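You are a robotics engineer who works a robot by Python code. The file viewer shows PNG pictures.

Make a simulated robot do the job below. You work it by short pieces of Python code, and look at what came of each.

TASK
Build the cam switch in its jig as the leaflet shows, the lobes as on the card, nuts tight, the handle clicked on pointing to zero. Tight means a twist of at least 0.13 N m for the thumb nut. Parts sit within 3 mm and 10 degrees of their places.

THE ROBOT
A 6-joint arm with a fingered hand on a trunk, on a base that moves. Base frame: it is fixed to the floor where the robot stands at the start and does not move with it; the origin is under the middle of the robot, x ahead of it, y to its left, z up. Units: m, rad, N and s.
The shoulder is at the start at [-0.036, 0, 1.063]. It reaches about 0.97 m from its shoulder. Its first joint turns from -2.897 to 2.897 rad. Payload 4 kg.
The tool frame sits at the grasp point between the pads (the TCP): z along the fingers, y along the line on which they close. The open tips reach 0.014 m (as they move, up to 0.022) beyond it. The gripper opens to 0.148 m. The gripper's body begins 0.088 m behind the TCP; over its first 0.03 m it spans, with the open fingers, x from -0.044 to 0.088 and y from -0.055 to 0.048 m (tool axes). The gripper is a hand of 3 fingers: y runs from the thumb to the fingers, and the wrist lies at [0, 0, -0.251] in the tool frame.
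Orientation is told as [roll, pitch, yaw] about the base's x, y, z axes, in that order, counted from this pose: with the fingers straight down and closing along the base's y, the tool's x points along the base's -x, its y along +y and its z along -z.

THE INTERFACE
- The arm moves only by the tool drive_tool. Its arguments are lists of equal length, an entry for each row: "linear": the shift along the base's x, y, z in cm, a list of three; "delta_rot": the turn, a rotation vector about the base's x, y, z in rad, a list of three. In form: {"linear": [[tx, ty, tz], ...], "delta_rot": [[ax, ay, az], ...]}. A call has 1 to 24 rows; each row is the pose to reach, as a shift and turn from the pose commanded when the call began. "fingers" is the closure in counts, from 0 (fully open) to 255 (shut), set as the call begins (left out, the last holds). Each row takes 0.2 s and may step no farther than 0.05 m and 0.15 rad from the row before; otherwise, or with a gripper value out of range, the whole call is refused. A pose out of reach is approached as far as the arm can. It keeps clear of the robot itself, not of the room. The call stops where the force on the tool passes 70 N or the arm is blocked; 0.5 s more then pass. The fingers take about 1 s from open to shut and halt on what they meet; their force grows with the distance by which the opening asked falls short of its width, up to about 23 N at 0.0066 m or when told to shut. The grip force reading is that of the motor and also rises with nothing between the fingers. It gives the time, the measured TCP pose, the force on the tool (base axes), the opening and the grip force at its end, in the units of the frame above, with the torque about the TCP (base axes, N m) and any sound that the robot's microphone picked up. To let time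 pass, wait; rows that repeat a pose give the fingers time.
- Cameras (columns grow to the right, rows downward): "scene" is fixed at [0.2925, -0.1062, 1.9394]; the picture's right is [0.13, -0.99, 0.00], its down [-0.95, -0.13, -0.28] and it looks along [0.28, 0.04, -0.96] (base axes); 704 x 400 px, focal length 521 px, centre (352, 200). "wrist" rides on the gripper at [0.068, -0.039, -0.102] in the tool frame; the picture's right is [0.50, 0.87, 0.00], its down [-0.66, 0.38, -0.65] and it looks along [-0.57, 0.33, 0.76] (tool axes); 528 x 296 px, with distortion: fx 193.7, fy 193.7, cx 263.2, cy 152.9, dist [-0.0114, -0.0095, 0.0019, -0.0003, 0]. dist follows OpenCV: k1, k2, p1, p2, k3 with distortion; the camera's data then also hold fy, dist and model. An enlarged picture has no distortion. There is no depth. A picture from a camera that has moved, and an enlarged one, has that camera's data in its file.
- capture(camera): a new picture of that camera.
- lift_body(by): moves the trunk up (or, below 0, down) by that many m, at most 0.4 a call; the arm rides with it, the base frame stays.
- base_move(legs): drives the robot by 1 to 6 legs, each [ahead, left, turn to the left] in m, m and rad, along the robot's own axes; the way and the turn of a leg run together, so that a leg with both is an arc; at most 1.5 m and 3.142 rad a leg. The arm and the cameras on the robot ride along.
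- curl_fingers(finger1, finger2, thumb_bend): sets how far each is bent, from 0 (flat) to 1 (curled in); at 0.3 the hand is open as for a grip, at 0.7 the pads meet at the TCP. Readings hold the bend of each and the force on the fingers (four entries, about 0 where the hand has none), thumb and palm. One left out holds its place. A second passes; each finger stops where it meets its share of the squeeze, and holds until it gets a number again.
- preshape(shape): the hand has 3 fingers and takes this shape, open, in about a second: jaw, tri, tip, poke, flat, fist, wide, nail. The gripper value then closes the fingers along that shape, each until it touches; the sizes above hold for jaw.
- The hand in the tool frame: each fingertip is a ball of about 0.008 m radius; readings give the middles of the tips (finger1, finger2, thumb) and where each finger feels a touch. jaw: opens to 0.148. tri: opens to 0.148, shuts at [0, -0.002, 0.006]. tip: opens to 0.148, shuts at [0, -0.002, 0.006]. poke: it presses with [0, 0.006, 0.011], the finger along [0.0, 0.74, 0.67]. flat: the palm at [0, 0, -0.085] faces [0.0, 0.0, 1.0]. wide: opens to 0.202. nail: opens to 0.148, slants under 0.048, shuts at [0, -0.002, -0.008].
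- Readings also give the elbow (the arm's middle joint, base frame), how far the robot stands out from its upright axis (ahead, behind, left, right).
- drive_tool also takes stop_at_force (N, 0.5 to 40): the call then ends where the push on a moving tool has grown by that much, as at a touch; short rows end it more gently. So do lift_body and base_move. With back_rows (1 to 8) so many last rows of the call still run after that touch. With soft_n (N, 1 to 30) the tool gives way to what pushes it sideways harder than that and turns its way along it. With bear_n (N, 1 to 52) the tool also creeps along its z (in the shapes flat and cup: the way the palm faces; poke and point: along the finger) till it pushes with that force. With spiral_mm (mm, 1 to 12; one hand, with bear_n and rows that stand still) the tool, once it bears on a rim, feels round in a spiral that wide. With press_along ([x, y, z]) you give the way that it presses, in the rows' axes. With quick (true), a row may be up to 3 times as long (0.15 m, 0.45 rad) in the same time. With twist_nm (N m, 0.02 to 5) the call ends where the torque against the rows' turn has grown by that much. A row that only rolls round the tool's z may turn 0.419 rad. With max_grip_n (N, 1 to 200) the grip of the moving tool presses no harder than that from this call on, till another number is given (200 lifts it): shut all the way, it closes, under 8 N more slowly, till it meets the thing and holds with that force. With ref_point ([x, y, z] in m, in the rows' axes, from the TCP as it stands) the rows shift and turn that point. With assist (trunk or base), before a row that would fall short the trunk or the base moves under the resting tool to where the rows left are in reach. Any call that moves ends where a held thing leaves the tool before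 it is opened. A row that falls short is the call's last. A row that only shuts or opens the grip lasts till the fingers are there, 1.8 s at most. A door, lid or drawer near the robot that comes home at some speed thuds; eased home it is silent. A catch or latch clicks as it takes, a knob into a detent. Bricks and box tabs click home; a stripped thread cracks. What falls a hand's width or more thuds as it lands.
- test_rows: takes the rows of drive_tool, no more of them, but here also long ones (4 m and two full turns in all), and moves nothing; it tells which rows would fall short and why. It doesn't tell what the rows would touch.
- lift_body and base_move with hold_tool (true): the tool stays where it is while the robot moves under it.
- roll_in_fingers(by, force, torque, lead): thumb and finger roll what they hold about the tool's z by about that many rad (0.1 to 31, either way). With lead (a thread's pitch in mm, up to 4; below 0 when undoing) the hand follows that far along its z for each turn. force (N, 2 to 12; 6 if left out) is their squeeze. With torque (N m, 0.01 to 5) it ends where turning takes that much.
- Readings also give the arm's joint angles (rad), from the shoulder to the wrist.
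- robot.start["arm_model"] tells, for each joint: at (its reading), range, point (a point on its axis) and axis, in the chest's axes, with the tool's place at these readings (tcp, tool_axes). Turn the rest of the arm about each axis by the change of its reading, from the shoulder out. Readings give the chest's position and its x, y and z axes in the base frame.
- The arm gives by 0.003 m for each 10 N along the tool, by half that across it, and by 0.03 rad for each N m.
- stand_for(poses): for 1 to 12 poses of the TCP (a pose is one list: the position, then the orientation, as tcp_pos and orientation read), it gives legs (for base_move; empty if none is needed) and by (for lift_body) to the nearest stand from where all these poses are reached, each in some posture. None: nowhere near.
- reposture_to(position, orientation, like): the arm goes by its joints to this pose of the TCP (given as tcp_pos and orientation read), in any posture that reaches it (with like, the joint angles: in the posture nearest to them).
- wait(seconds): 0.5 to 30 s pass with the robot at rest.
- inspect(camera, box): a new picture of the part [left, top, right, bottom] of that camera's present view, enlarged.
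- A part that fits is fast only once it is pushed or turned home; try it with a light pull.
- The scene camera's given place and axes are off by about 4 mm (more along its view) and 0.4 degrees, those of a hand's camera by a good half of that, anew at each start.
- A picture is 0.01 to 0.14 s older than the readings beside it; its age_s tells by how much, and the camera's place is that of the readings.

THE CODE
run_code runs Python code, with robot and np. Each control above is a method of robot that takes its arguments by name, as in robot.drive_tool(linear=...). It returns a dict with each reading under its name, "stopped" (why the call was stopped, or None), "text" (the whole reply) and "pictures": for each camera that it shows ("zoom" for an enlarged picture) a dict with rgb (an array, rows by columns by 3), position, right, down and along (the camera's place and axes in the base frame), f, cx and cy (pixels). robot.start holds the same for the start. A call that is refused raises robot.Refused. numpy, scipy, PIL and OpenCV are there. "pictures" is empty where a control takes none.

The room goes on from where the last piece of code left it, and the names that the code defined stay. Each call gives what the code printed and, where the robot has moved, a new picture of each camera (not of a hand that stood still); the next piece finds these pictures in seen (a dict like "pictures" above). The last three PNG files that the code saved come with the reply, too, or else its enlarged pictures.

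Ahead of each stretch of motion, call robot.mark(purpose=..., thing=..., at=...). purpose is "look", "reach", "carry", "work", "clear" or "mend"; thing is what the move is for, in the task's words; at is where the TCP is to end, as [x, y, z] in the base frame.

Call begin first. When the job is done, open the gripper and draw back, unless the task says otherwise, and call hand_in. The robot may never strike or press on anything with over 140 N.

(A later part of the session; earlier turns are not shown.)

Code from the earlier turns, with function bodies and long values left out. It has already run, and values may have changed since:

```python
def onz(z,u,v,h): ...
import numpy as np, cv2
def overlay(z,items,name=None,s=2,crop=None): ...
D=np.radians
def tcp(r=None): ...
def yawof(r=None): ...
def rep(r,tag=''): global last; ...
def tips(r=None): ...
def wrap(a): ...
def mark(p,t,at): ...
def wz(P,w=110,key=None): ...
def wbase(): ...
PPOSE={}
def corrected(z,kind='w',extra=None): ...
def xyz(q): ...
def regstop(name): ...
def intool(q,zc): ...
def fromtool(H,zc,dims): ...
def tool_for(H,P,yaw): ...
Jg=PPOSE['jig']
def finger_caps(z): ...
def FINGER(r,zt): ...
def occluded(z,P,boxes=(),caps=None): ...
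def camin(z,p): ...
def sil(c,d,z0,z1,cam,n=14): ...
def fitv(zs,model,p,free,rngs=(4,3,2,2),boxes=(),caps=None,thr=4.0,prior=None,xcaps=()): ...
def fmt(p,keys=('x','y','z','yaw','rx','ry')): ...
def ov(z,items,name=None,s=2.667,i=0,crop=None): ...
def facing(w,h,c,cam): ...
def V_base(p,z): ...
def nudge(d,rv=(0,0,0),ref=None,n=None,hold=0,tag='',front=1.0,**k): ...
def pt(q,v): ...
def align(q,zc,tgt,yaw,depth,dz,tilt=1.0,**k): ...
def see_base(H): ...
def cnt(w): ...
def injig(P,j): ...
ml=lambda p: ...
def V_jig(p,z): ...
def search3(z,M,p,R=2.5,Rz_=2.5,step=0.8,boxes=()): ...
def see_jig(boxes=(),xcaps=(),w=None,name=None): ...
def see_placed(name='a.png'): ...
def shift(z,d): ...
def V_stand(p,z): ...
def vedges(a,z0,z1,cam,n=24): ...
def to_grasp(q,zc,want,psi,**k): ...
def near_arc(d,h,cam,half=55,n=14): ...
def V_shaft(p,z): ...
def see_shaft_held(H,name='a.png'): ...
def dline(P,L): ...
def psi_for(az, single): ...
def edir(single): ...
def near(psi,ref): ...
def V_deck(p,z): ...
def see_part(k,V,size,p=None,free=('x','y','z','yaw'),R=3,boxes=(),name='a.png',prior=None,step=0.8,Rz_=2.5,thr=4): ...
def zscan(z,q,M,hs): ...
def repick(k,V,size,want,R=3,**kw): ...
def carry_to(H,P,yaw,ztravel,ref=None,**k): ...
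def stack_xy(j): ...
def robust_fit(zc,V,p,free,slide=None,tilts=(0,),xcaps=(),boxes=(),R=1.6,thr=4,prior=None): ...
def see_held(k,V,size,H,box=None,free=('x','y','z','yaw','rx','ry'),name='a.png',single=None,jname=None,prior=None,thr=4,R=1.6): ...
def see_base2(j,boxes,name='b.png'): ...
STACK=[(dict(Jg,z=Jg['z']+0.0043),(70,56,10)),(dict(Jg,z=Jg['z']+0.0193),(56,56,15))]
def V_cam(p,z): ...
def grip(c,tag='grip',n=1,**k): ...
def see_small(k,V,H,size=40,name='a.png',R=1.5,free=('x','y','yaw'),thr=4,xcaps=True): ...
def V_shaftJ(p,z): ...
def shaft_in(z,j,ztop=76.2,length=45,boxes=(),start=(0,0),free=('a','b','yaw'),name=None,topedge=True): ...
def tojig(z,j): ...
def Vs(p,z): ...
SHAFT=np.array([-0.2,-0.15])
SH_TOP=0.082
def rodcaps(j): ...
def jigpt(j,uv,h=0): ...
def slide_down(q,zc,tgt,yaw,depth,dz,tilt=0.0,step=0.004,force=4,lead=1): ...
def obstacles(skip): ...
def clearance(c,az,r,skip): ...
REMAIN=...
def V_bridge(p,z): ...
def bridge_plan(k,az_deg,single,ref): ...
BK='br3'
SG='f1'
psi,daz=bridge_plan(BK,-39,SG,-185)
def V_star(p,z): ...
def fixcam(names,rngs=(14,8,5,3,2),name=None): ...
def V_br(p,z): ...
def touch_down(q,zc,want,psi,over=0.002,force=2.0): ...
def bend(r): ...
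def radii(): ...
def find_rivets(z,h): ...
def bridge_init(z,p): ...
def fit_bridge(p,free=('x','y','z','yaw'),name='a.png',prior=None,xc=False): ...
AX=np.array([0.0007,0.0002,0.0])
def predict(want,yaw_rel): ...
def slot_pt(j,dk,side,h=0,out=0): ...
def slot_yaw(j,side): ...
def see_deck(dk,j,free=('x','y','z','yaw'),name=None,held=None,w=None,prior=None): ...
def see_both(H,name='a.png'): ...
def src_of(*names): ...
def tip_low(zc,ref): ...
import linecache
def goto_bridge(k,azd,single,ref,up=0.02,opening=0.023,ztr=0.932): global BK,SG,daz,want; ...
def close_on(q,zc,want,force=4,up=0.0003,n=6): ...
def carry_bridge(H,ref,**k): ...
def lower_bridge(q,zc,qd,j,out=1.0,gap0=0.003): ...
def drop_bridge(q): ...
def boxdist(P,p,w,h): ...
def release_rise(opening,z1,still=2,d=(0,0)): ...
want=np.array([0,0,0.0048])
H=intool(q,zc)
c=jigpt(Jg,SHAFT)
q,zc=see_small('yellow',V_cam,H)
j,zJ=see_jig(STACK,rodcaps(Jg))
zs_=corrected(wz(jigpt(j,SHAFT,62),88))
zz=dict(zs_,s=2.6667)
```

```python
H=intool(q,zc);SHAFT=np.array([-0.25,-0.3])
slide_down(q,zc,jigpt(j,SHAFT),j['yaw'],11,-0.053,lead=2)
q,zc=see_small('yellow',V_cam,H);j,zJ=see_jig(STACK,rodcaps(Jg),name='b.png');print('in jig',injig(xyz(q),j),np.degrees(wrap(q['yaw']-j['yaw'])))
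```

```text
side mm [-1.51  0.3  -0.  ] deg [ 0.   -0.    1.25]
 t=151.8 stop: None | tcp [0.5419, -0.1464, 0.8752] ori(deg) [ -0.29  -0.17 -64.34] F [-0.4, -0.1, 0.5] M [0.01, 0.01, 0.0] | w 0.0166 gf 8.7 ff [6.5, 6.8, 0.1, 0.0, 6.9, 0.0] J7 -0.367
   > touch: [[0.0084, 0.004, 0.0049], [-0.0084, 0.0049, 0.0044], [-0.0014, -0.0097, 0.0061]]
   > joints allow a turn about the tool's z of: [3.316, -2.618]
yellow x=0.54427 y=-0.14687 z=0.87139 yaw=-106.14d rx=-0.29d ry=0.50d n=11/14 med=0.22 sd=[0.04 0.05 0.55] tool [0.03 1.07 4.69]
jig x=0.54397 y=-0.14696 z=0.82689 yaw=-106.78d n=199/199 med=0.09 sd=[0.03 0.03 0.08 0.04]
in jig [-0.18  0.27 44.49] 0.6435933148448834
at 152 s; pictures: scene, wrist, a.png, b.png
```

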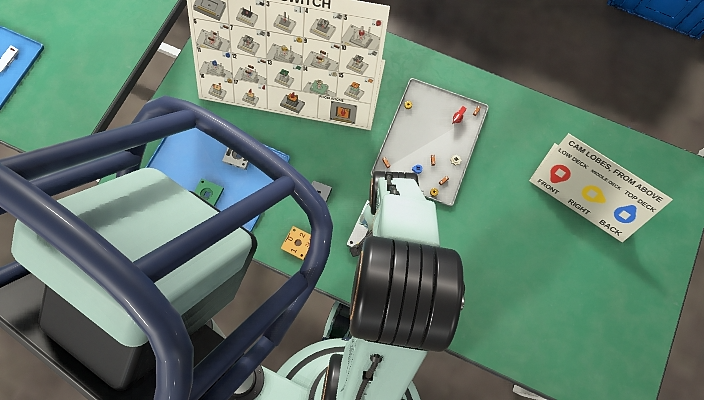

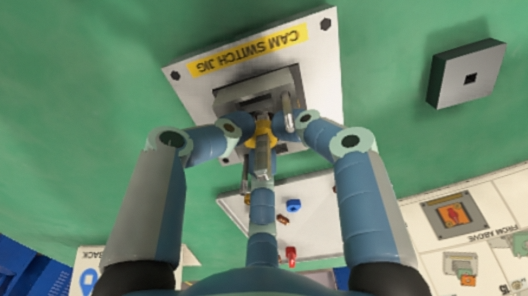

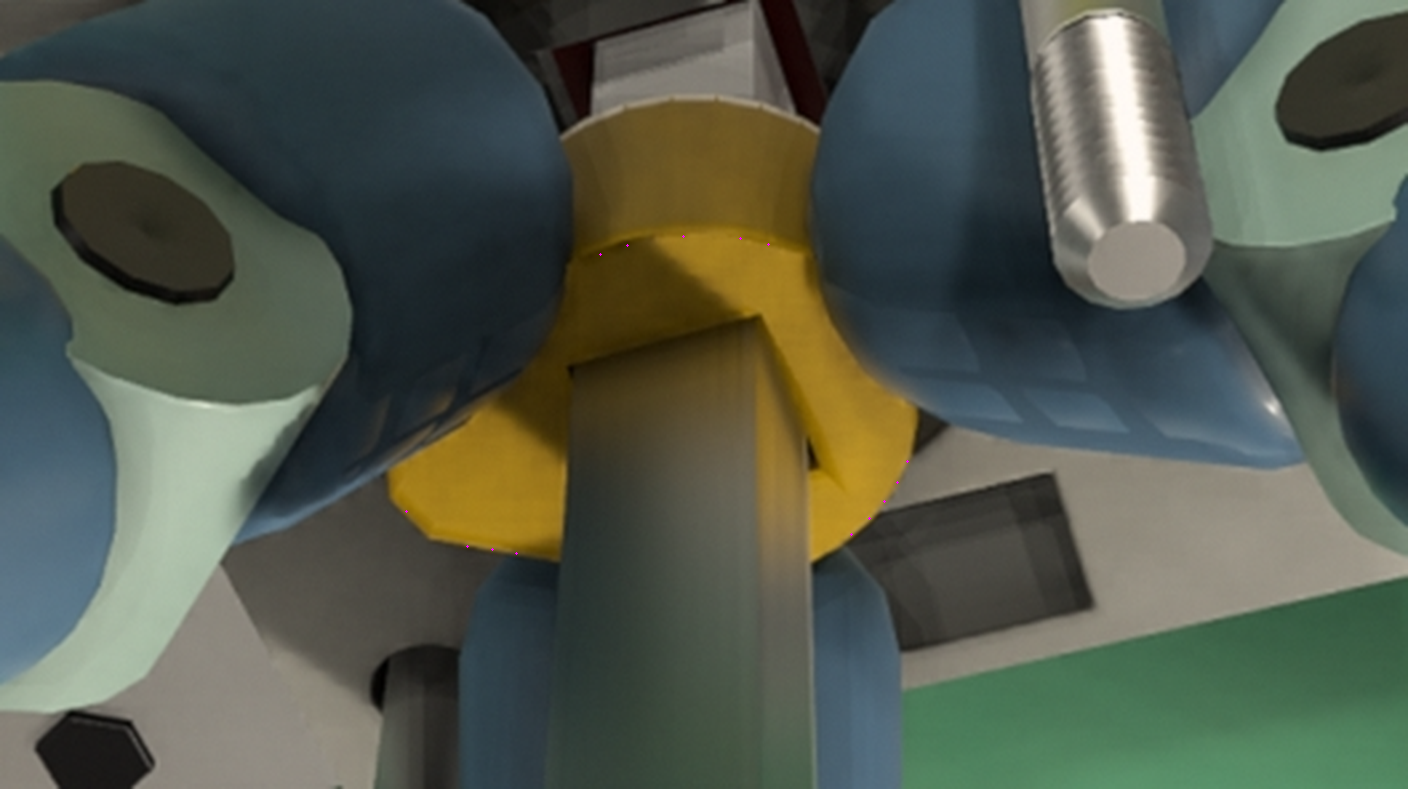

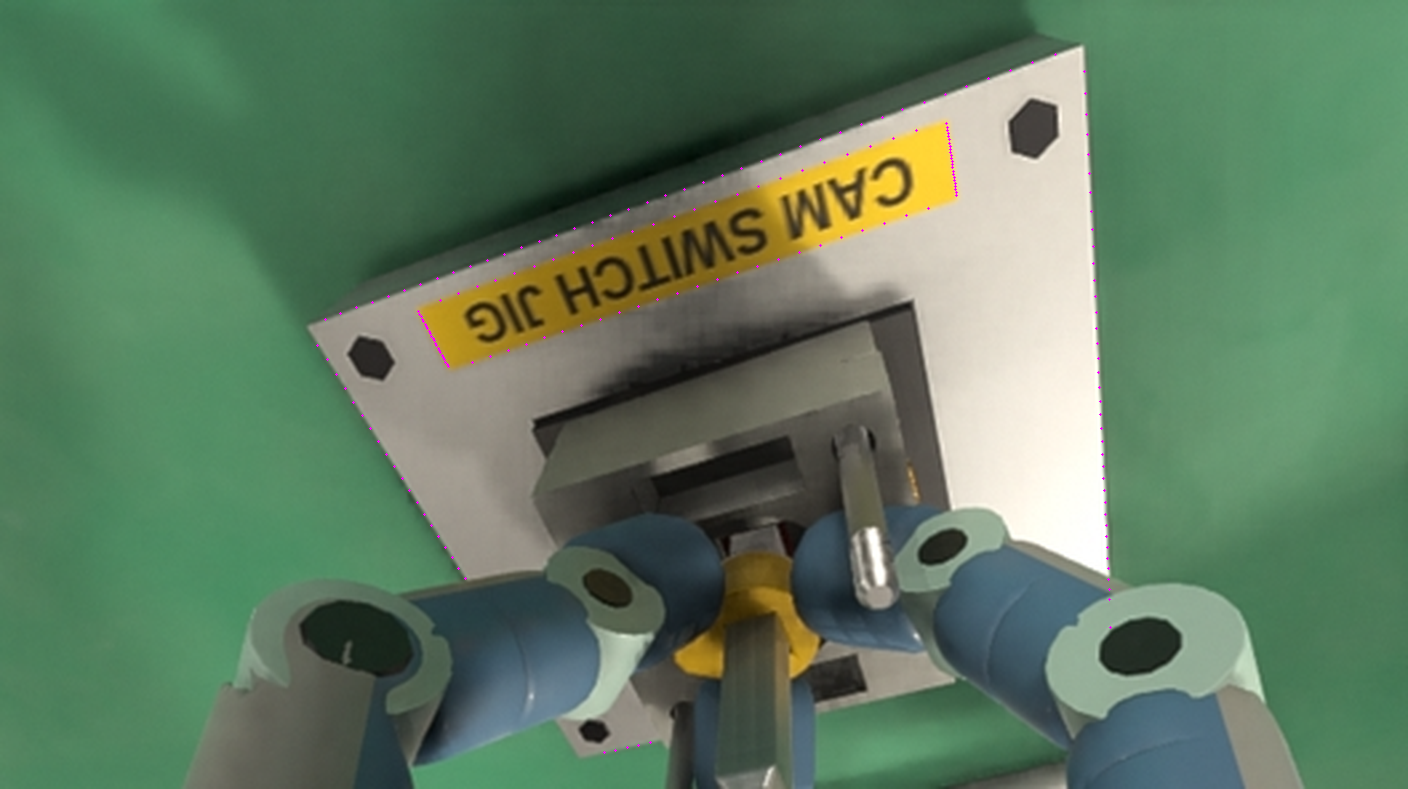

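```python
mark('clear','yellow cam',[tcp()[0],tcp()[1],0.93]);REMAIN.remove('yellow')
rep(robot.drive_tool(linear=[[0,0,0.04],[0,0,0.08]],delta_rot=[[0,0,0]]*2,fingers=cnt(0.023)),'open')
zc=corrected(wz(jigpt(j,SHAFT,34),110));overlay(zc,[],'b.png',s=2)
CURPSI=-64
goto_bridge('br4',100,'f1',-50)
q,zc=fit_bridge(PPOSE[BK],free=('x','y','z','yaw'))
```

```text
open t=153.0 stop: None | tcp [0.5423, -0.1459, 0.8752] ori(deg) [ -0.34  -0.23 -64.29] F [0.4, -0.7, 0.3] M [0.0, -0.01, 0.01] | w 0.022 gf 0.0 ff [0.1, 0.0, 0.0, 0.0, 0.0, 0.0] J7 -0.363
   > joints allow a turn about the tool's z of: [3.316, -2.618]
[ 0.7372 -0.2442  0.8183] -50.20105976169794
 t=155.9 stop: None | tcp [0.7367, -0.244, 0.8383] ori(deg) [  0.     0.11 -50.19] F [0.6, 0.1, -0.3] M [-0.02, 0.0, 0.01] | w 0.0241 gf 0.2 ff [0.0, 0.1, 0.0, 0.0, 0.1, 0.1] J7 -0.894
   > joints allow a turn about the tool's z of: [3.84, -2.094]
bridge x=0.73604 y=-0.23679 z=0.81330 yaw=-170.40d n=59/70 med=0.36 sd=[0.2  0.06 0.33 0.18] | tool [ 6.23  2.91 25.37] toward single 6.85 along -0.59
at 156 s; pictures: scene, wrist, b.png, a.png
```

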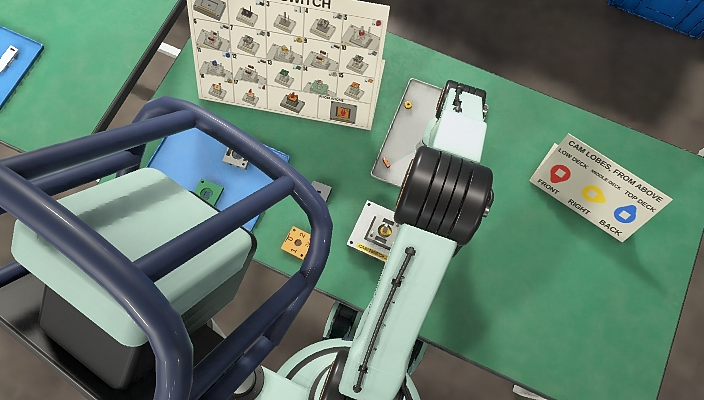

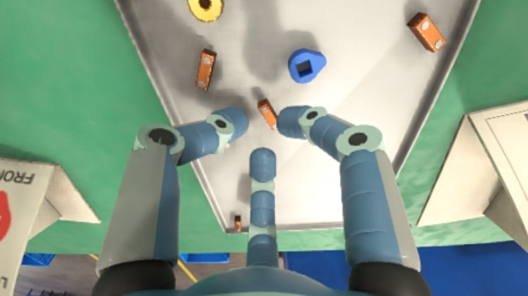

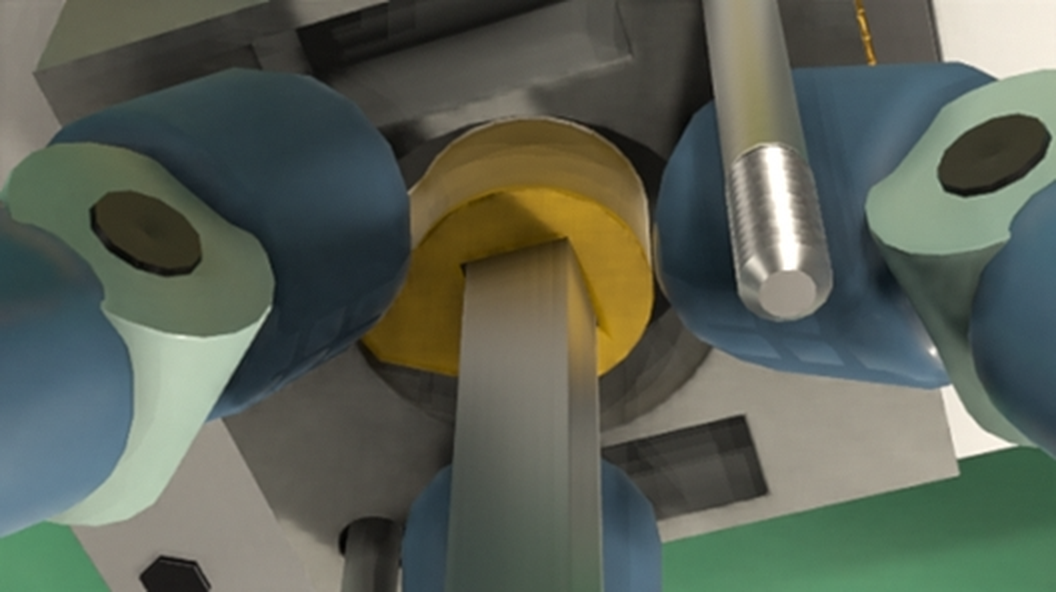

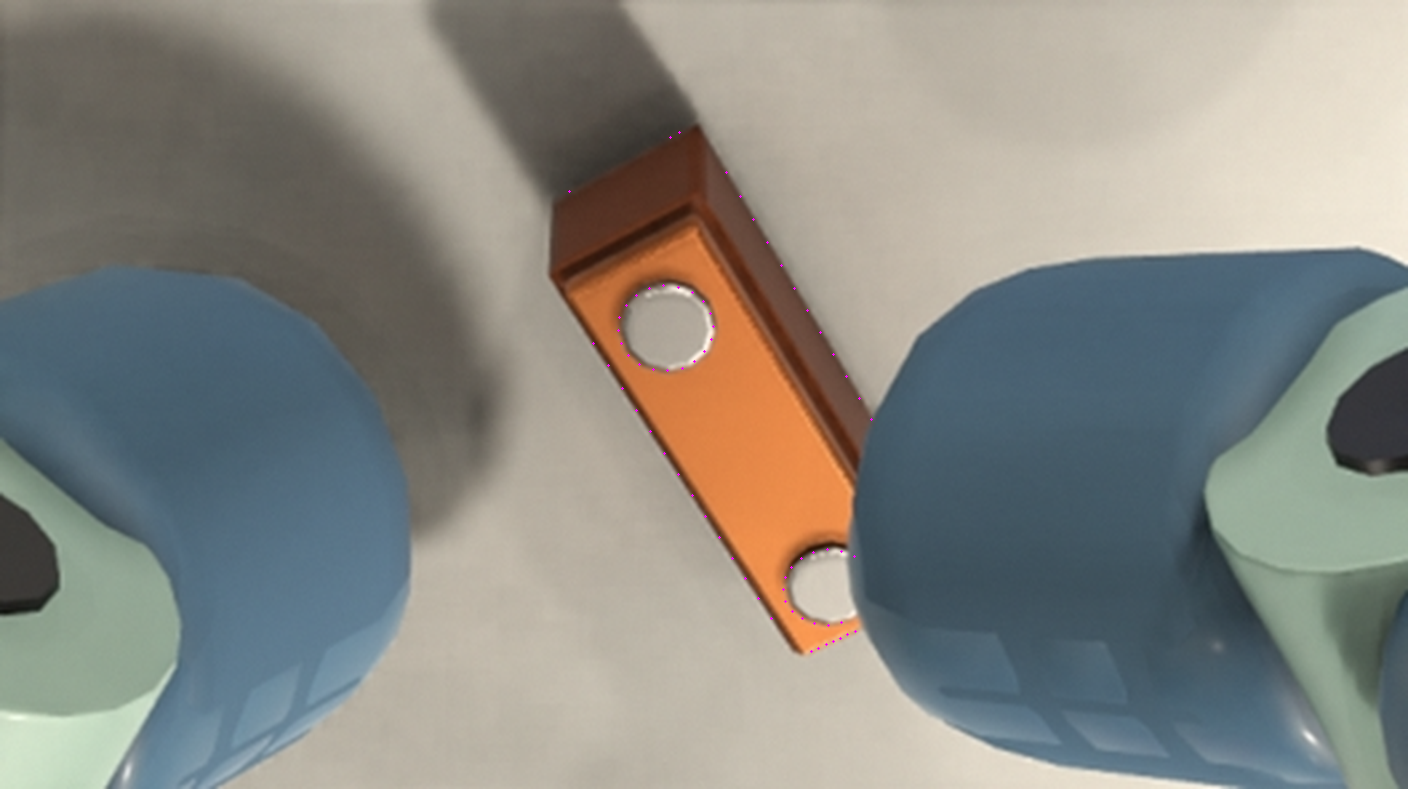

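```python
def down_bridge(q,zc,dz=0.0003):
    to_grasp(q,zc,want+[0,0,dz],near(psi_for(q['yaw']+daz,SG),yawof()),n=5,front=0.4,stop_at_force=2.5)
    q,zc=fit_bridge(predict(want,q['yaw']));print('want',(want+AX)*1000,np.degrees(wrap(psi_for(q['yaw']+daz,SG)-yawof())));print(tips())
    return q,zc
q,zc=down_bridge(q,zc,-0.0003)
```

```text
nudge mm [ -0.76   1.83 -18.85] deg [ 0.    0.   -0.21]
 t=157.3 stop: None | tcp [0.7356, -0.2418, 0.8193] ori(deg) [  0.     0.11 -50.19] F [0.0, 0.4, 0.2] M [0.0, 0.03, -0.02] | w 0.0241 gf 0.0 ff [0.1, 0.1, 0.1, 0.0, 0.0, 0.0] J7 -0.888
   > joints allow a turn about the tool's z of: [3.84, -2.094]
bridge x=0.73592 y=-0.23794 z=0.81282 yaw=-169.07d n=64/79 med=0.39 sd=[0.15 0.05 0.2  0.15] | tool [3.53 2.97 7.59] toward single 4.54 along 0.80
want [4.4239 2.35   6.8   ] 1.1163169223164515
[[ 17.2   9.6   5.3]
 [-16.5  10.2   6.1]
 [  0.3 -20.3   6.3]]
at 157 s; pictures: scene, wrist, a.png
```

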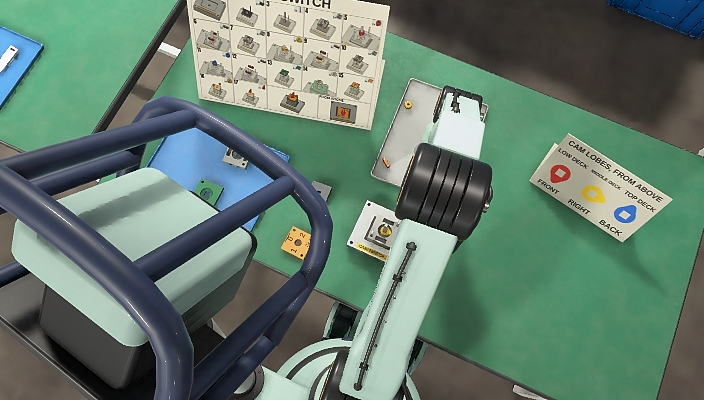

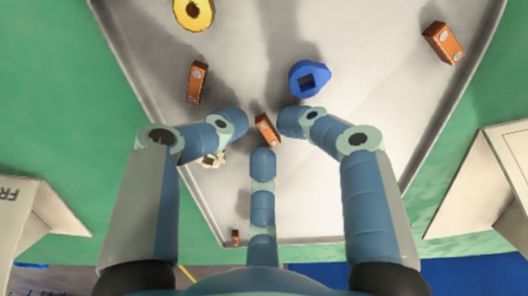

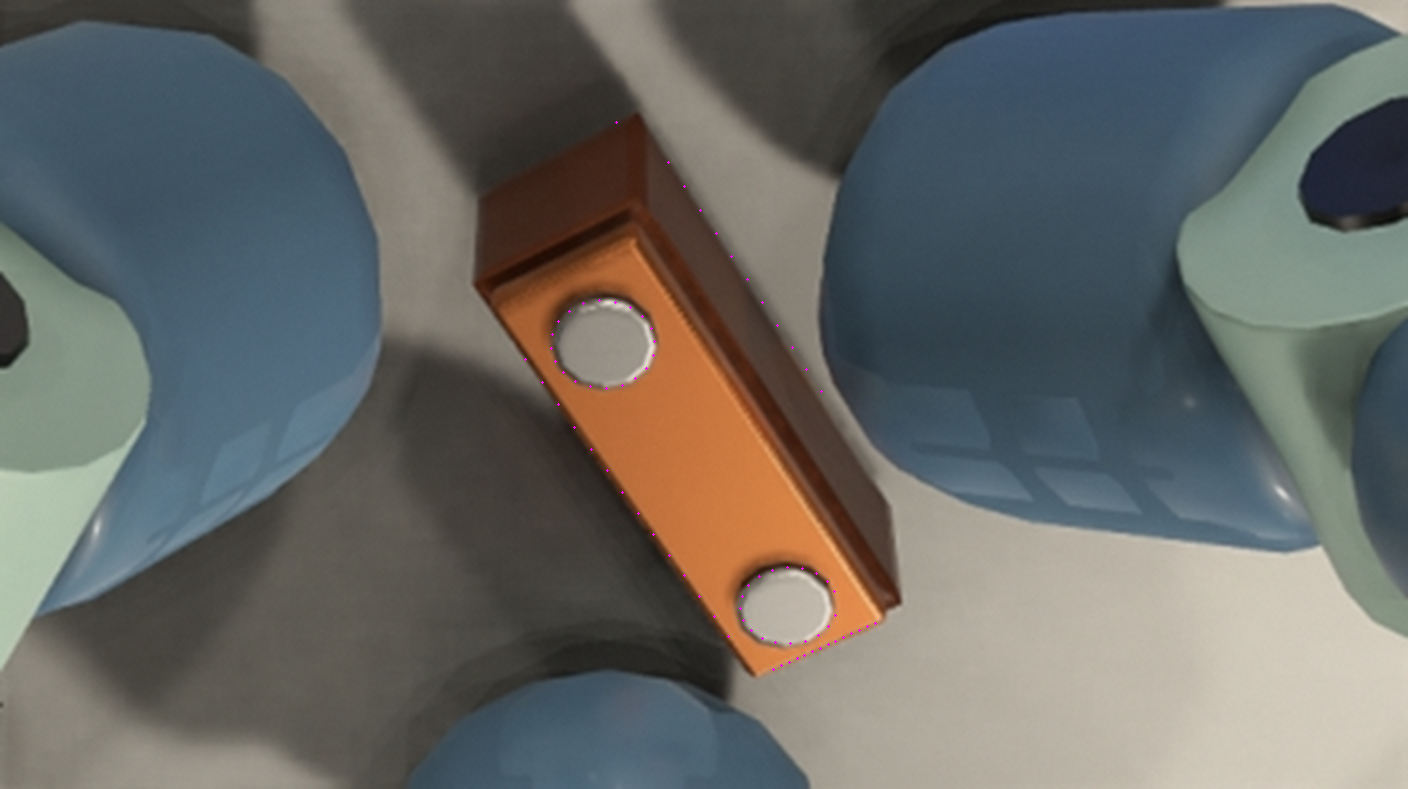

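```python
def best_bridge(q,dzs=(-1.5,0,1.5),**k):
    b=wbase();ray=xyz(q)-b['position'];ray/=-ray[2];out=[]
    for dz in dzs:
        P=xyz(q)-ray*dz/1000;out.append(fit_bridge(dict(q,x=P[0],y=P[1],z=P[2]),name=None,**k))
    out.sort(key=lambda o:-o[0]['_n']/o[0]['_N']+o[0]['_med']*0.1);ov(out[0][1],[(V_br,out[0][0])],'a.png');return out[0]
q,zc=best_bridge(q,(0,1,2))
zt_=intool(q,zc)[0][2];print(zt_)
```

```text
bridge x=0.73580 y=-0.23791 z=0.81304 yaw=-169.08d n=63/80 med=0.34 sd=[0.13 0.04 0.19 0.15] | tool [3.64 2.89 7.37] toward single 4.60 along 0.69
bridge x=0.73581 y=-0.23791 z=0.81302 yaw=-169.08d n=63/81 med=0.33 sd=[0.12 0.04 0.18 0.15] | tool [3.63 2.9  7.39] toward single 4.59 along 0.70
bridge x=0.73591 y=-0.23793 z=0.81282 yaw=-169.06d n=65/81 med=0.32 sd=[0.14 0.05 0.19 0.15] | tool [3.55 2.97 7.59] toward single 4.56 along 0.80
0.0075948926230684785
at 157 s; pictures: a.png
```

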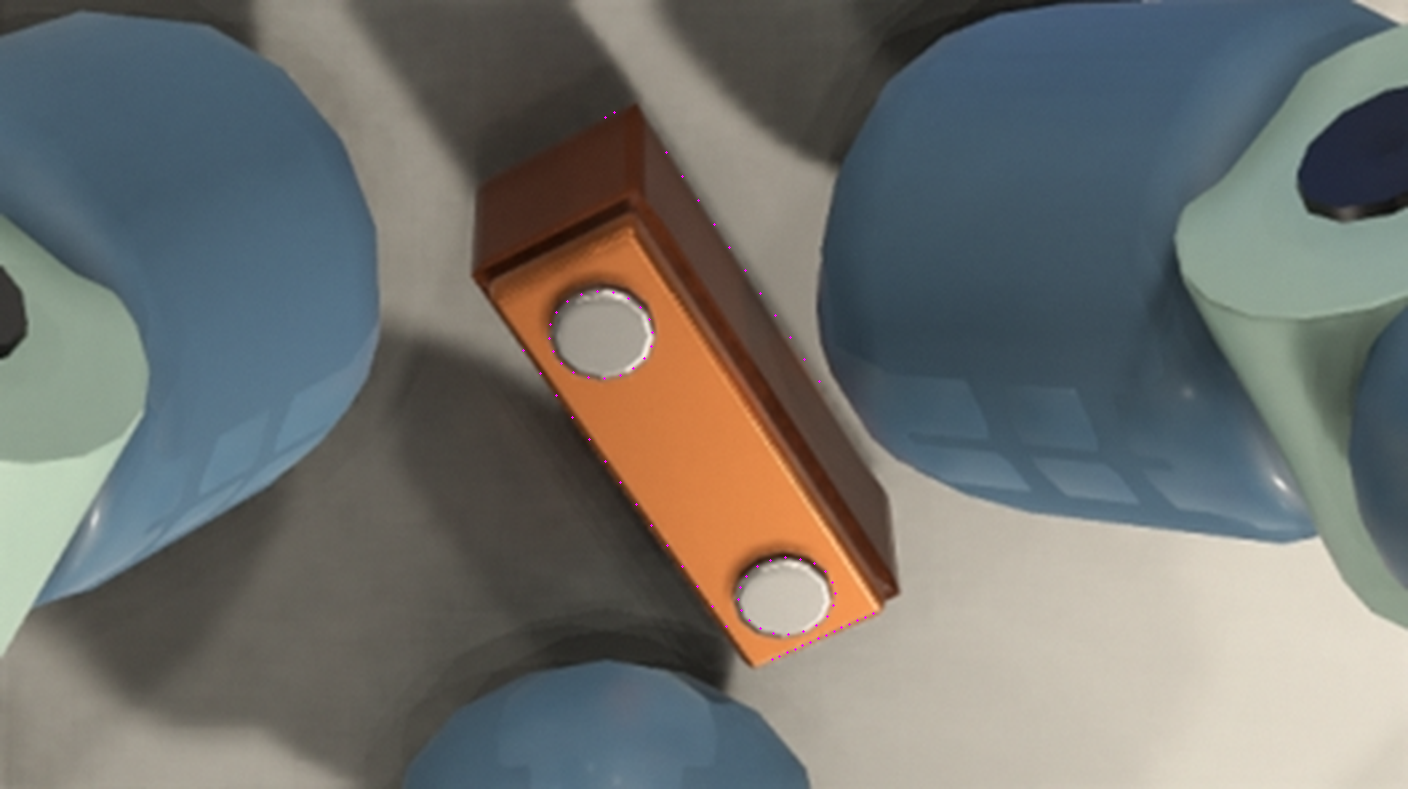

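```python
H=close_on(q,zc,want+[-0.0003,0.0003,0],up=-0.0009)
q,zc=fit_bridge(H,free=('x','y','z','yaw','rx','ry'),prior={'rx':0.1,'ry':0.1})
```

```text
shift [ 0.6146 -0.2393 -0.9   ]
grip t=158.6 stop: None | tcp [0.7373, -0.2432, 0.8187] ori(deg) [  0.11   0.11 -50.19] F [-0.3, -0.6, 1.6] M [0.04, 0.0, 0.01] | w 0.0086 gf 3.6 ff [5.9, 2.6, 0.0, 0.0, 2.6, 0.1] J7 -0.888
   > mean force: [0.2, 0.03, 1.07]
   > touch: [[0.0081, 0.0043, 0.0079], [-0.0039, 0.008, 0.0076], [0.005, -0.0073, 0.0062]]
   > joints allow a turn about the tool's z of: [3.84, -2.094]
[[ 12.1   6.4   6.1]
 [-10.    5.2   5. ]
 [ -0.3 -12.    5.4]] [13.7 11.3 12. ]
bridge x=0.73666 y=-0.23783 z=0.81277 yaw=-172.38d rx=-3.05d ry=-0.32d n=57/70 med=0.25 sd=[0.11 0.05 0.17 0.24 0.37 0.26] | tool [4.23 2.58 6.81] toward single 4.95 along 0.12
at 159 s; pictures: scene, wrist, a.png
```

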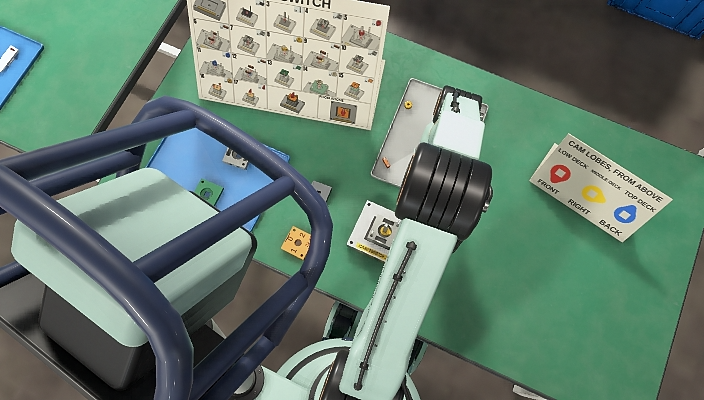

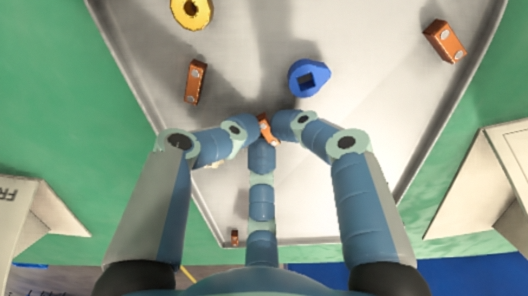

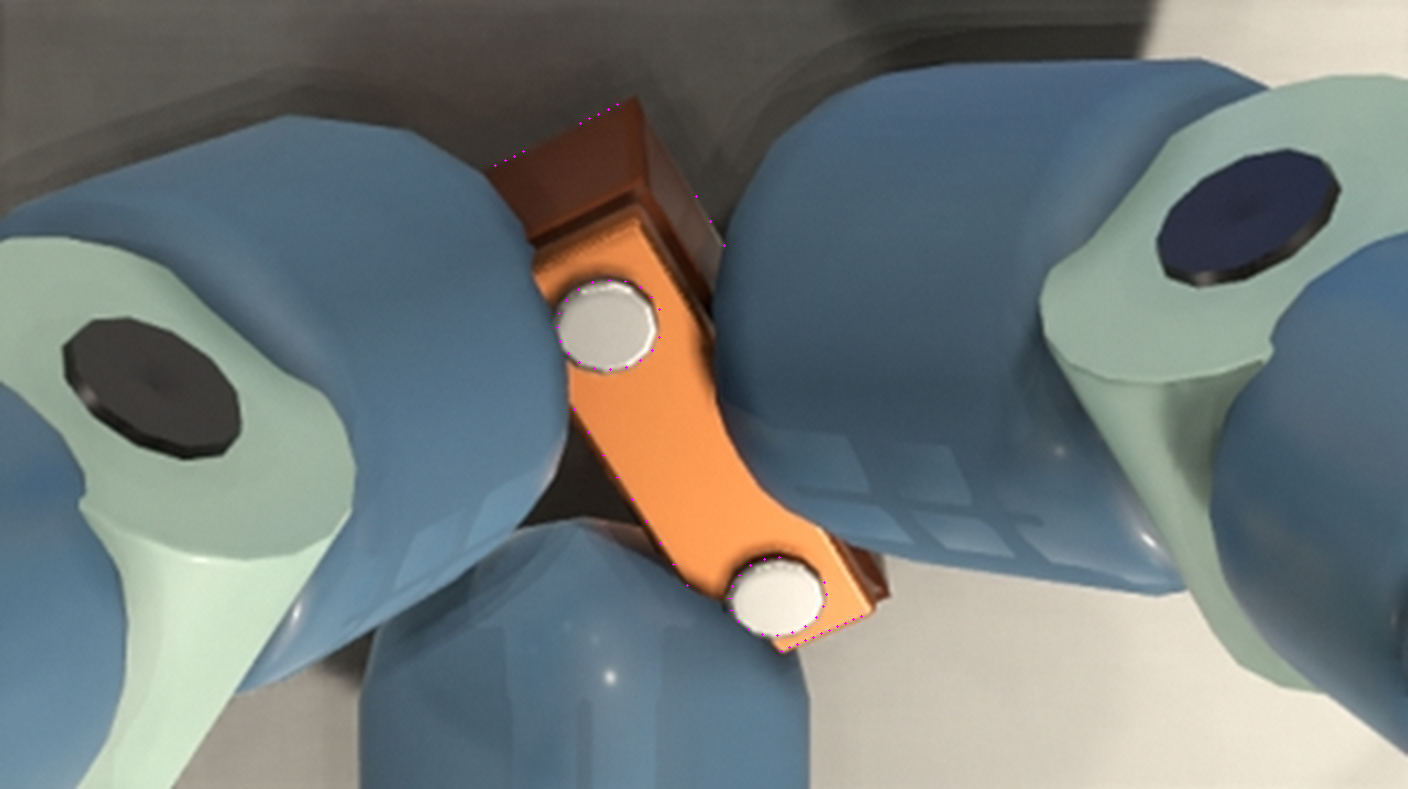

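```python
H=intool(q,zc);DK='mid';SIDE=-1
q,zc,qd,j=carry_bridge(H,13)
```

```text
to [ 0.5265 -0.1415  0.9283] 15.300721149210618
 t=161.8 stop: None | tcp [0.5254, -0.1395, 0.929] ori(deg) [ 0.06  0.   15.24] F [-0.3, 0.5, 0.5] M [0.02, 0.03, -0.01] | w 0.0082 gf 3.5 ff [4.1, 2.0, 0.0, 0.0, 2.4, 0.0] J7 -1.772
   > touch: [[0.0083, 0.0039, 0.0066], [-0.0029, 0.0064, 0.0073], [0.004, -0.0059, 0.0071]]
   > joints allow a turn about the tool's z of: [4.712, -1.222]
bridge x=0.52174 y=-0.13954 z=0.92137 yaw=-107.67d rx=0.26d ry=-3.24d n=48/59 med=0.28 sd=[0.11 0.11 0.23 0.29 0.34 0.33] | tool [4.43 1.95 7.58] toward single 4.82 along -0.53
jig x=0.54373 y=-0.14657 z=0.82592 yaw=-106.87d n=200/204 med=0.14 sd=[0.04 0.04 0.14 0.04]
in jig [ -0.34 -23.08  95.45] -0.8073311335627951
[[ 12.6   7.1   5.7]
 [ -7.3   3.1   4. ]
 [ -0.3 -10.3   5.2]] [14.5  7.9 10.3]
deck x=0.54316 y=-0.14598 z=0.86000 yaw=-106.41d n=176/176 med=0.08 sd=[0.04 0.03 0.1  0.05] in jig [-0.4  -0.72 34.08] 0.46
at 162 s; pictures: scene, wrist, a.png, b.png
```

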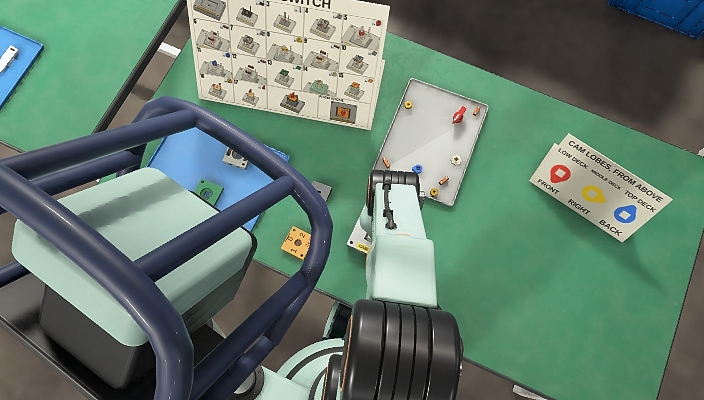

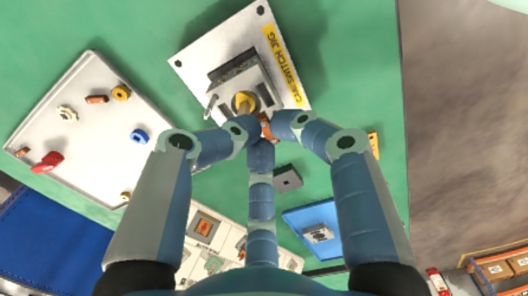

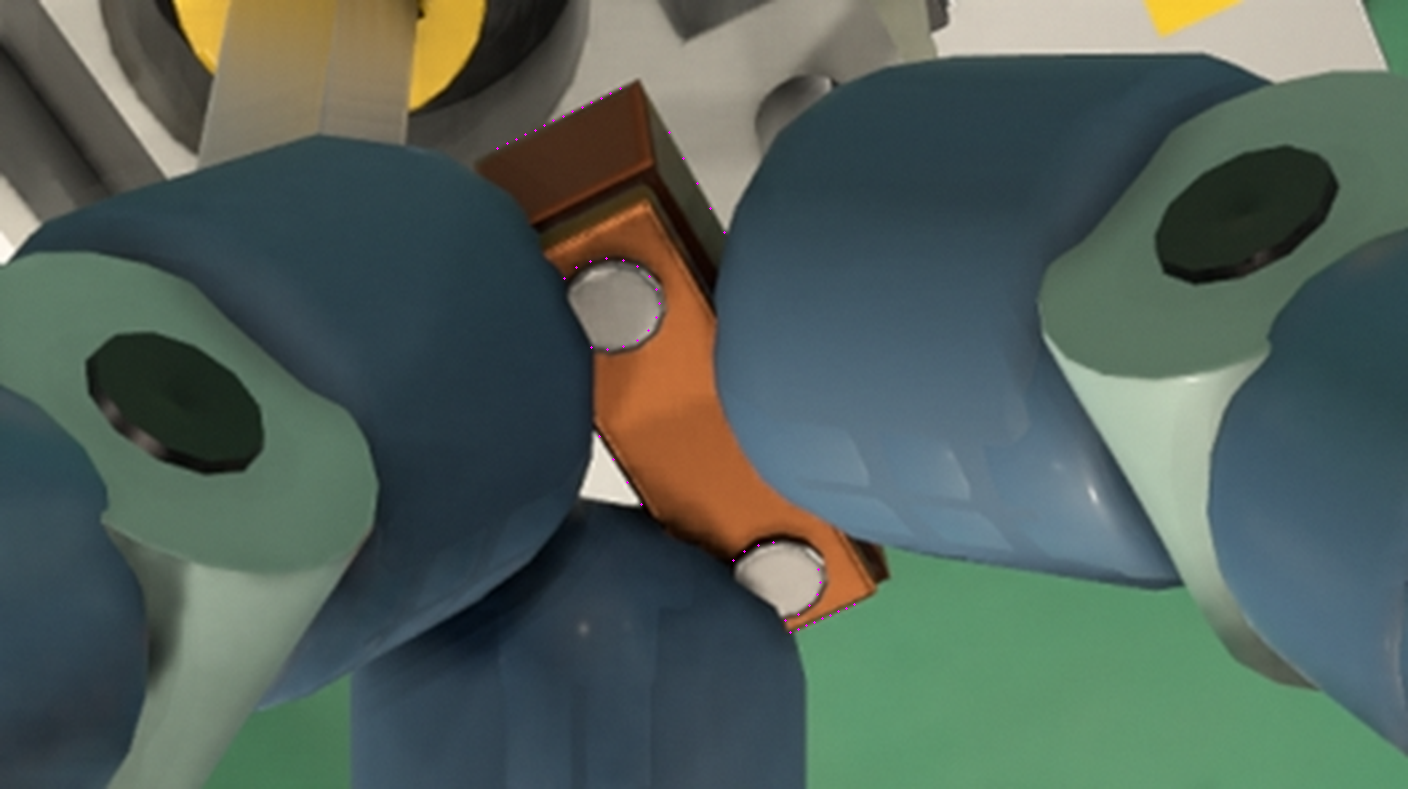

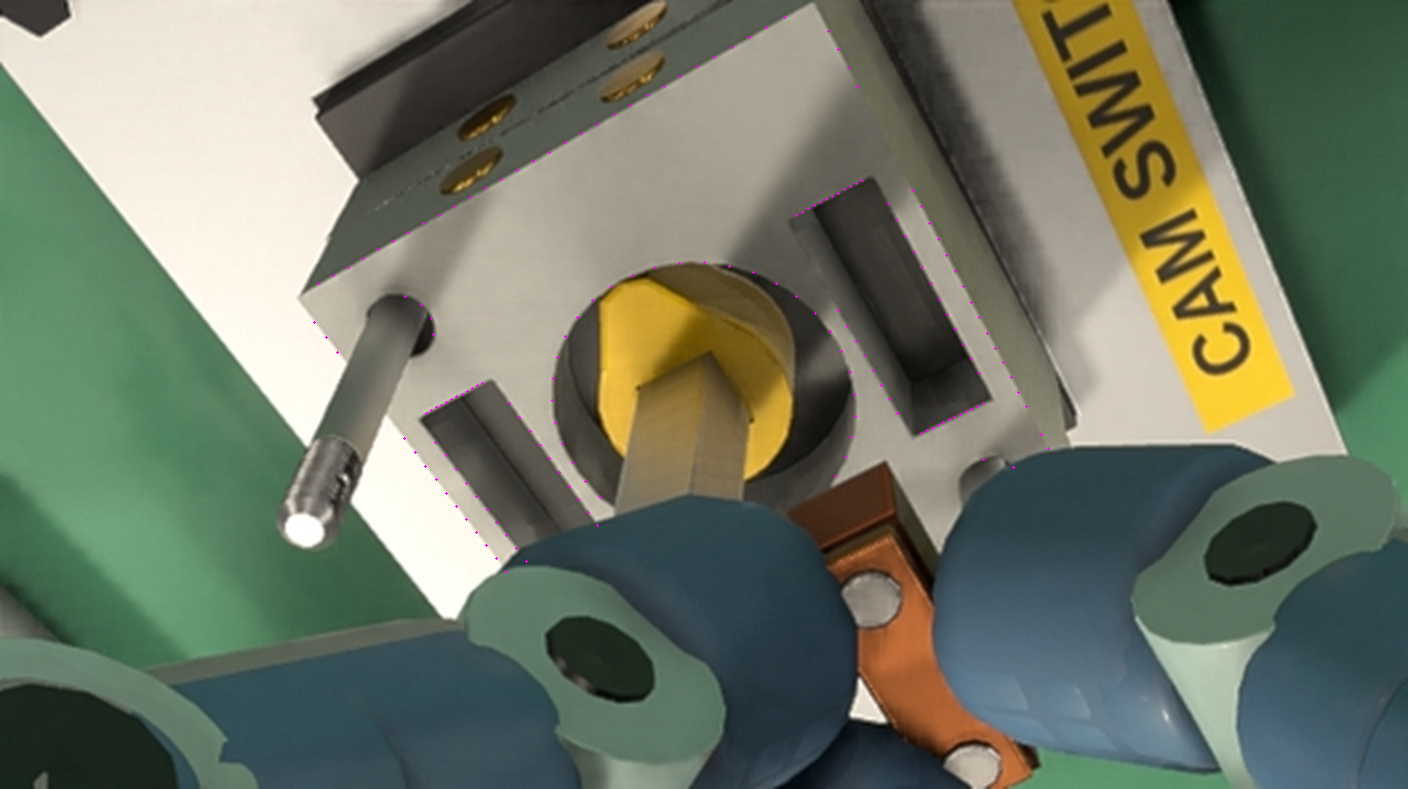

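```python
q,zc,qd,j=lower_bridge(q,zc,qd,j,out=0.4);print('tips over deck',tip_low(zc,qd['z']))
```

```text
nudge mm [  1.37  -0.09 -49.35] deg [-0.26  3.24  1.26]
 t=163.1 stop: None | tcp [0.5277, -0.1408, 0.8792] ori(deg) [ 0.52  3.04 16.21] F [-0.9, -0.2, 0.6] M [0.03, -0.03, 0.04] | w 0.008 gf 2.8 ff [3.7, 1.9, 0.1, 0.0, 2.2, 0.0] J7 -1.759
   > touch: [[0.0072, 0.0045, 0.0077], [-0.0042, 0.0054, 0.0066], [0.0038, -0.0056, 0.0066]]
   > joints allow a turn about the tool's z of: [4.712, -1.222]
bridge x=0.52288 y=-0.14053 z=0.87121 yaw=-107.29d rx=-1.29d ry=-1.22d n=47/65 med=0.26 sd=[0.07 0.08 0.18 0.22 0.25 0.28] | tool [4.3  2.27 7.93] toward single 4.86 along -0.18
jig x=0.54267 y=-0.14736 z=0.82647 yaw=-106.74d n=149/152 med=0.09 sd=[0.04 0.04 0.13 0.05]
deck x=0.54220 y=-0.14678 z=0.86042 yaw=-106.30d n=55/56 med=0.05 sd=[0.07 0.05 0.16 0.08] in jig [-0.42 -0.62 33.95] 0.44
bottom from slot (by deck) [-0.43  0.95  1.49] (by jig) [-0.3   1.05  1.04] yaw -1.0
[[ 12.2   7.3   6.5]
 [ -8.7   4.2   3.5]
 [ -0.3 -10.3   5.2]] [14.2  9.6 10.3]
tips over deck [4.68 6.53 5.15]
at 163 s; pictures: scene, wrist, a.png, b.png
```

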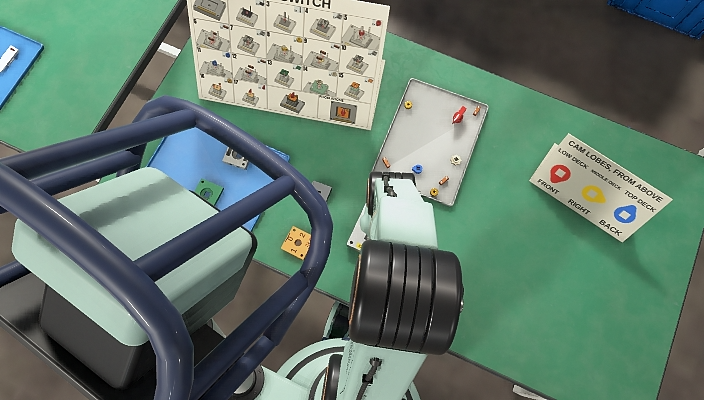

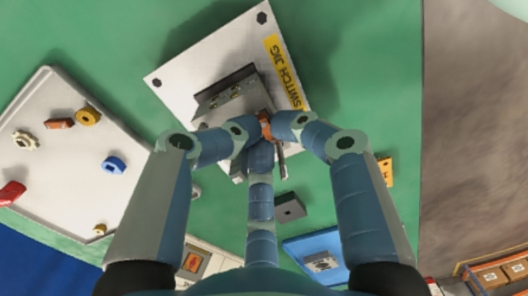

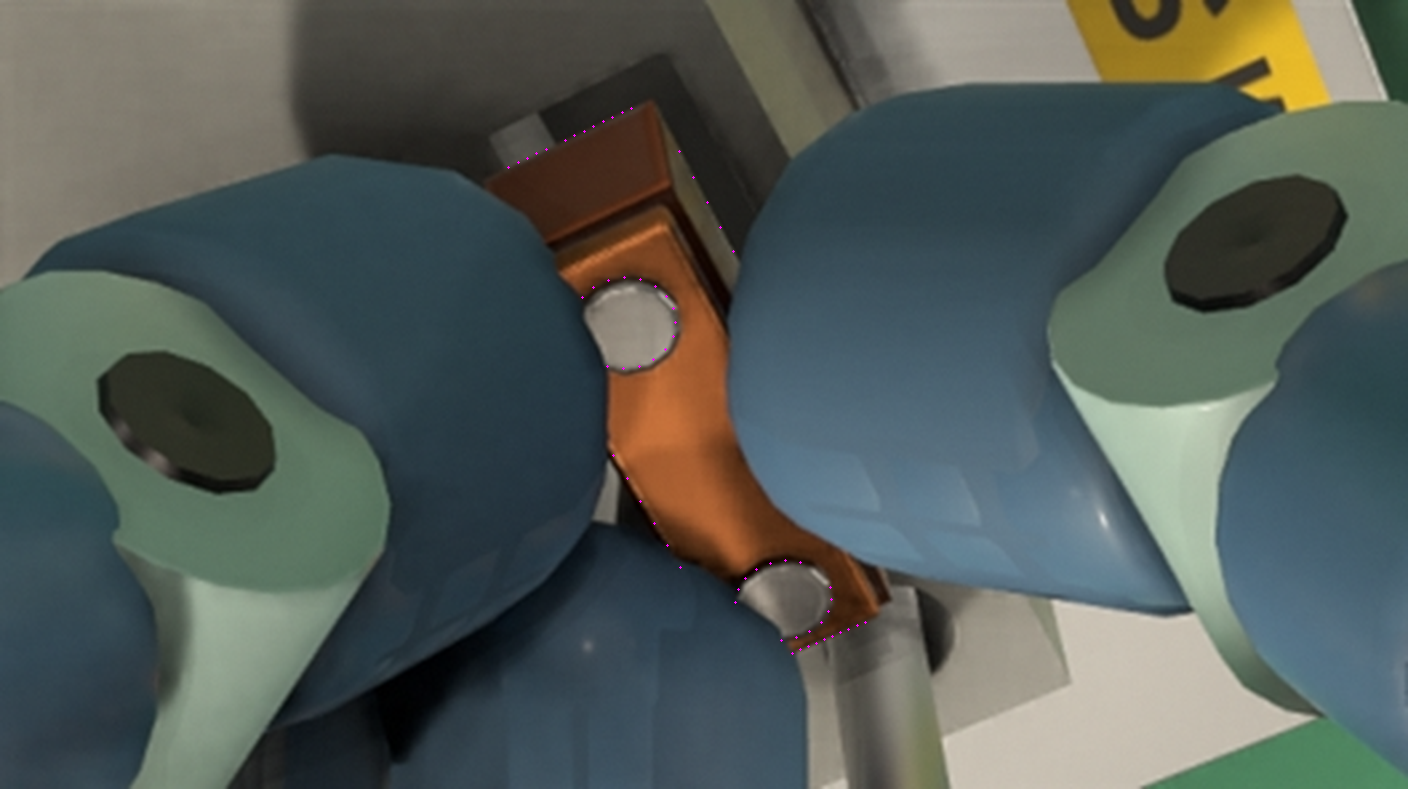

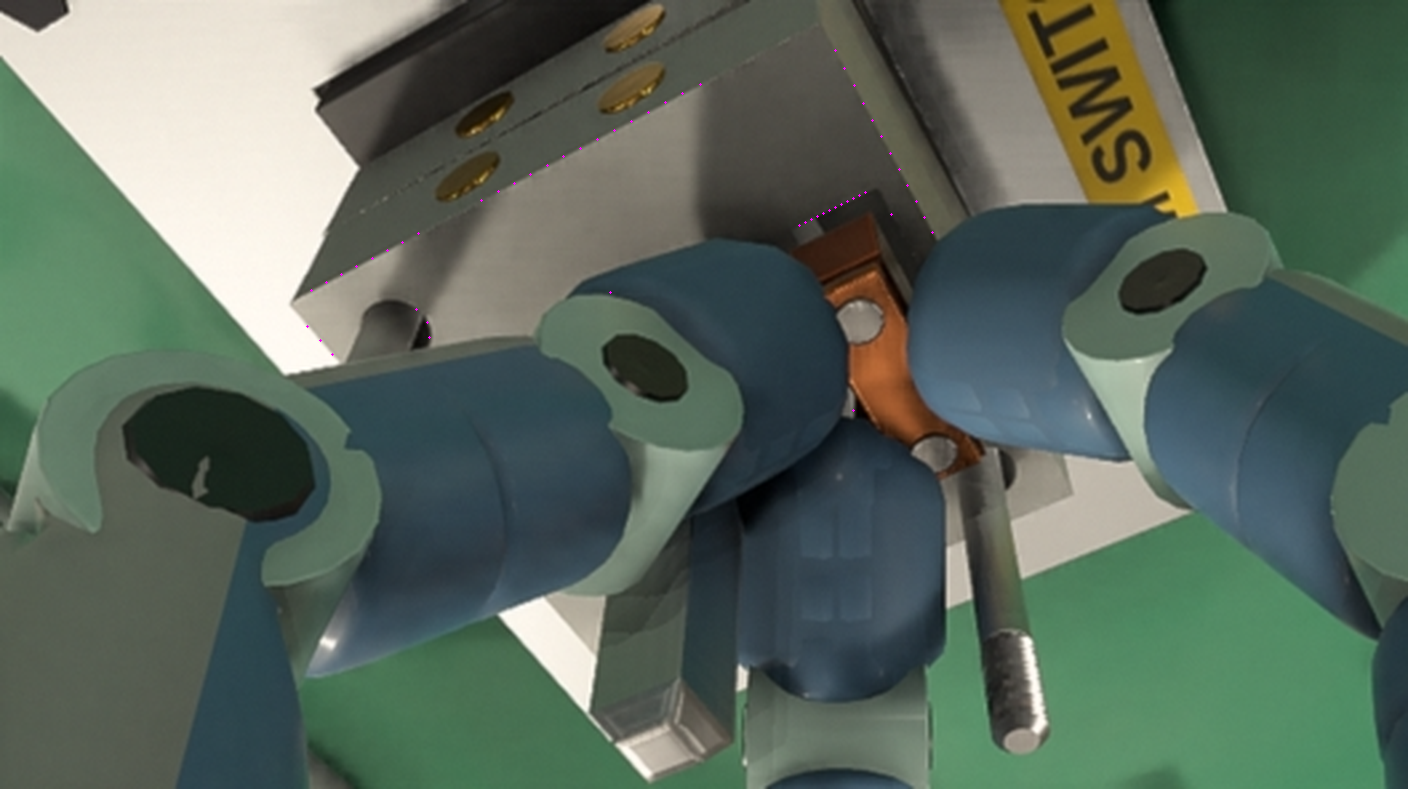

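```python
H=intool(q,zc)
slide_down(q,zc,jigpt(qd,[0,21*SIDE]),slot_yaw(qd,SIDE),9.3,-0.004,step=0.0014,force=2.0,lead=2)
q,zc,qd,j=see_both(H);H=intool(q,zc);print('tips over deck',tip_low(zc,qd['z']))
```

```text
side mm [-1.02 -0.06  0.  ] deg [0. 0. 1.]
 t=165.1 stop: stopped in row 5: the held thing left the tool; the commanded pose is now the measured one | tcp [0.5264, -0.1406, 0.8753] ori(deg) [ 0.46  3.15 17.13] F [-1.6, -1.7, 0.6] M [-0.02, -0.01, 0.01] | w 0.0063 gf 3.0 ff [0.0, 0.0, 0.0, 0.1, 0.0, 0.0] J7 -1.772
   > joints allow a turn about the tool's z of: [4.712, -1.222]
   > stopped in row 5: the held thing left the tool; the commanded pose is now the measured one
rivets not found 1
bridge x=0.52450 y=-0.13934 z=0.86704 yaw=-109.02d rx=-1.00d ry=-1.93d n=18/18 med=0.09 sd=[2.23 2.16 5.87 2.48 5.77 4.94] | tool [1.53 2.93 8.91] toward single 2.79 along 1.78
jig x=0.54376 y=-0.14699 z=0.82712 yaw=-106.81d n=153/158 med=0.09 sd=[0.04 0.04 0.13 0.04]
deck x=0.54297 y=-0.14583 z=0.86074 yaw=-107.57d n=45/49 med=0.10 sd=[0.13 0.12 0.39 0.11] in jig [-0.88 -1.09 33.63] -0.77
bottom from slot (by deck) [-0.55  1.78 -3.  ] (by jig) [-1.29  1.42 -3.77] yaw -1.45
[[ 8.6  4.   3.9]
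 [-7.1  4.3  4.1]
 [ 0.3 -9.6  4.8]] [9.4 8.3 9.6]
tips over deck [3.68 2.64 2.22]
at 166 s; pictures: scene, wrist, a.png, b.png
```

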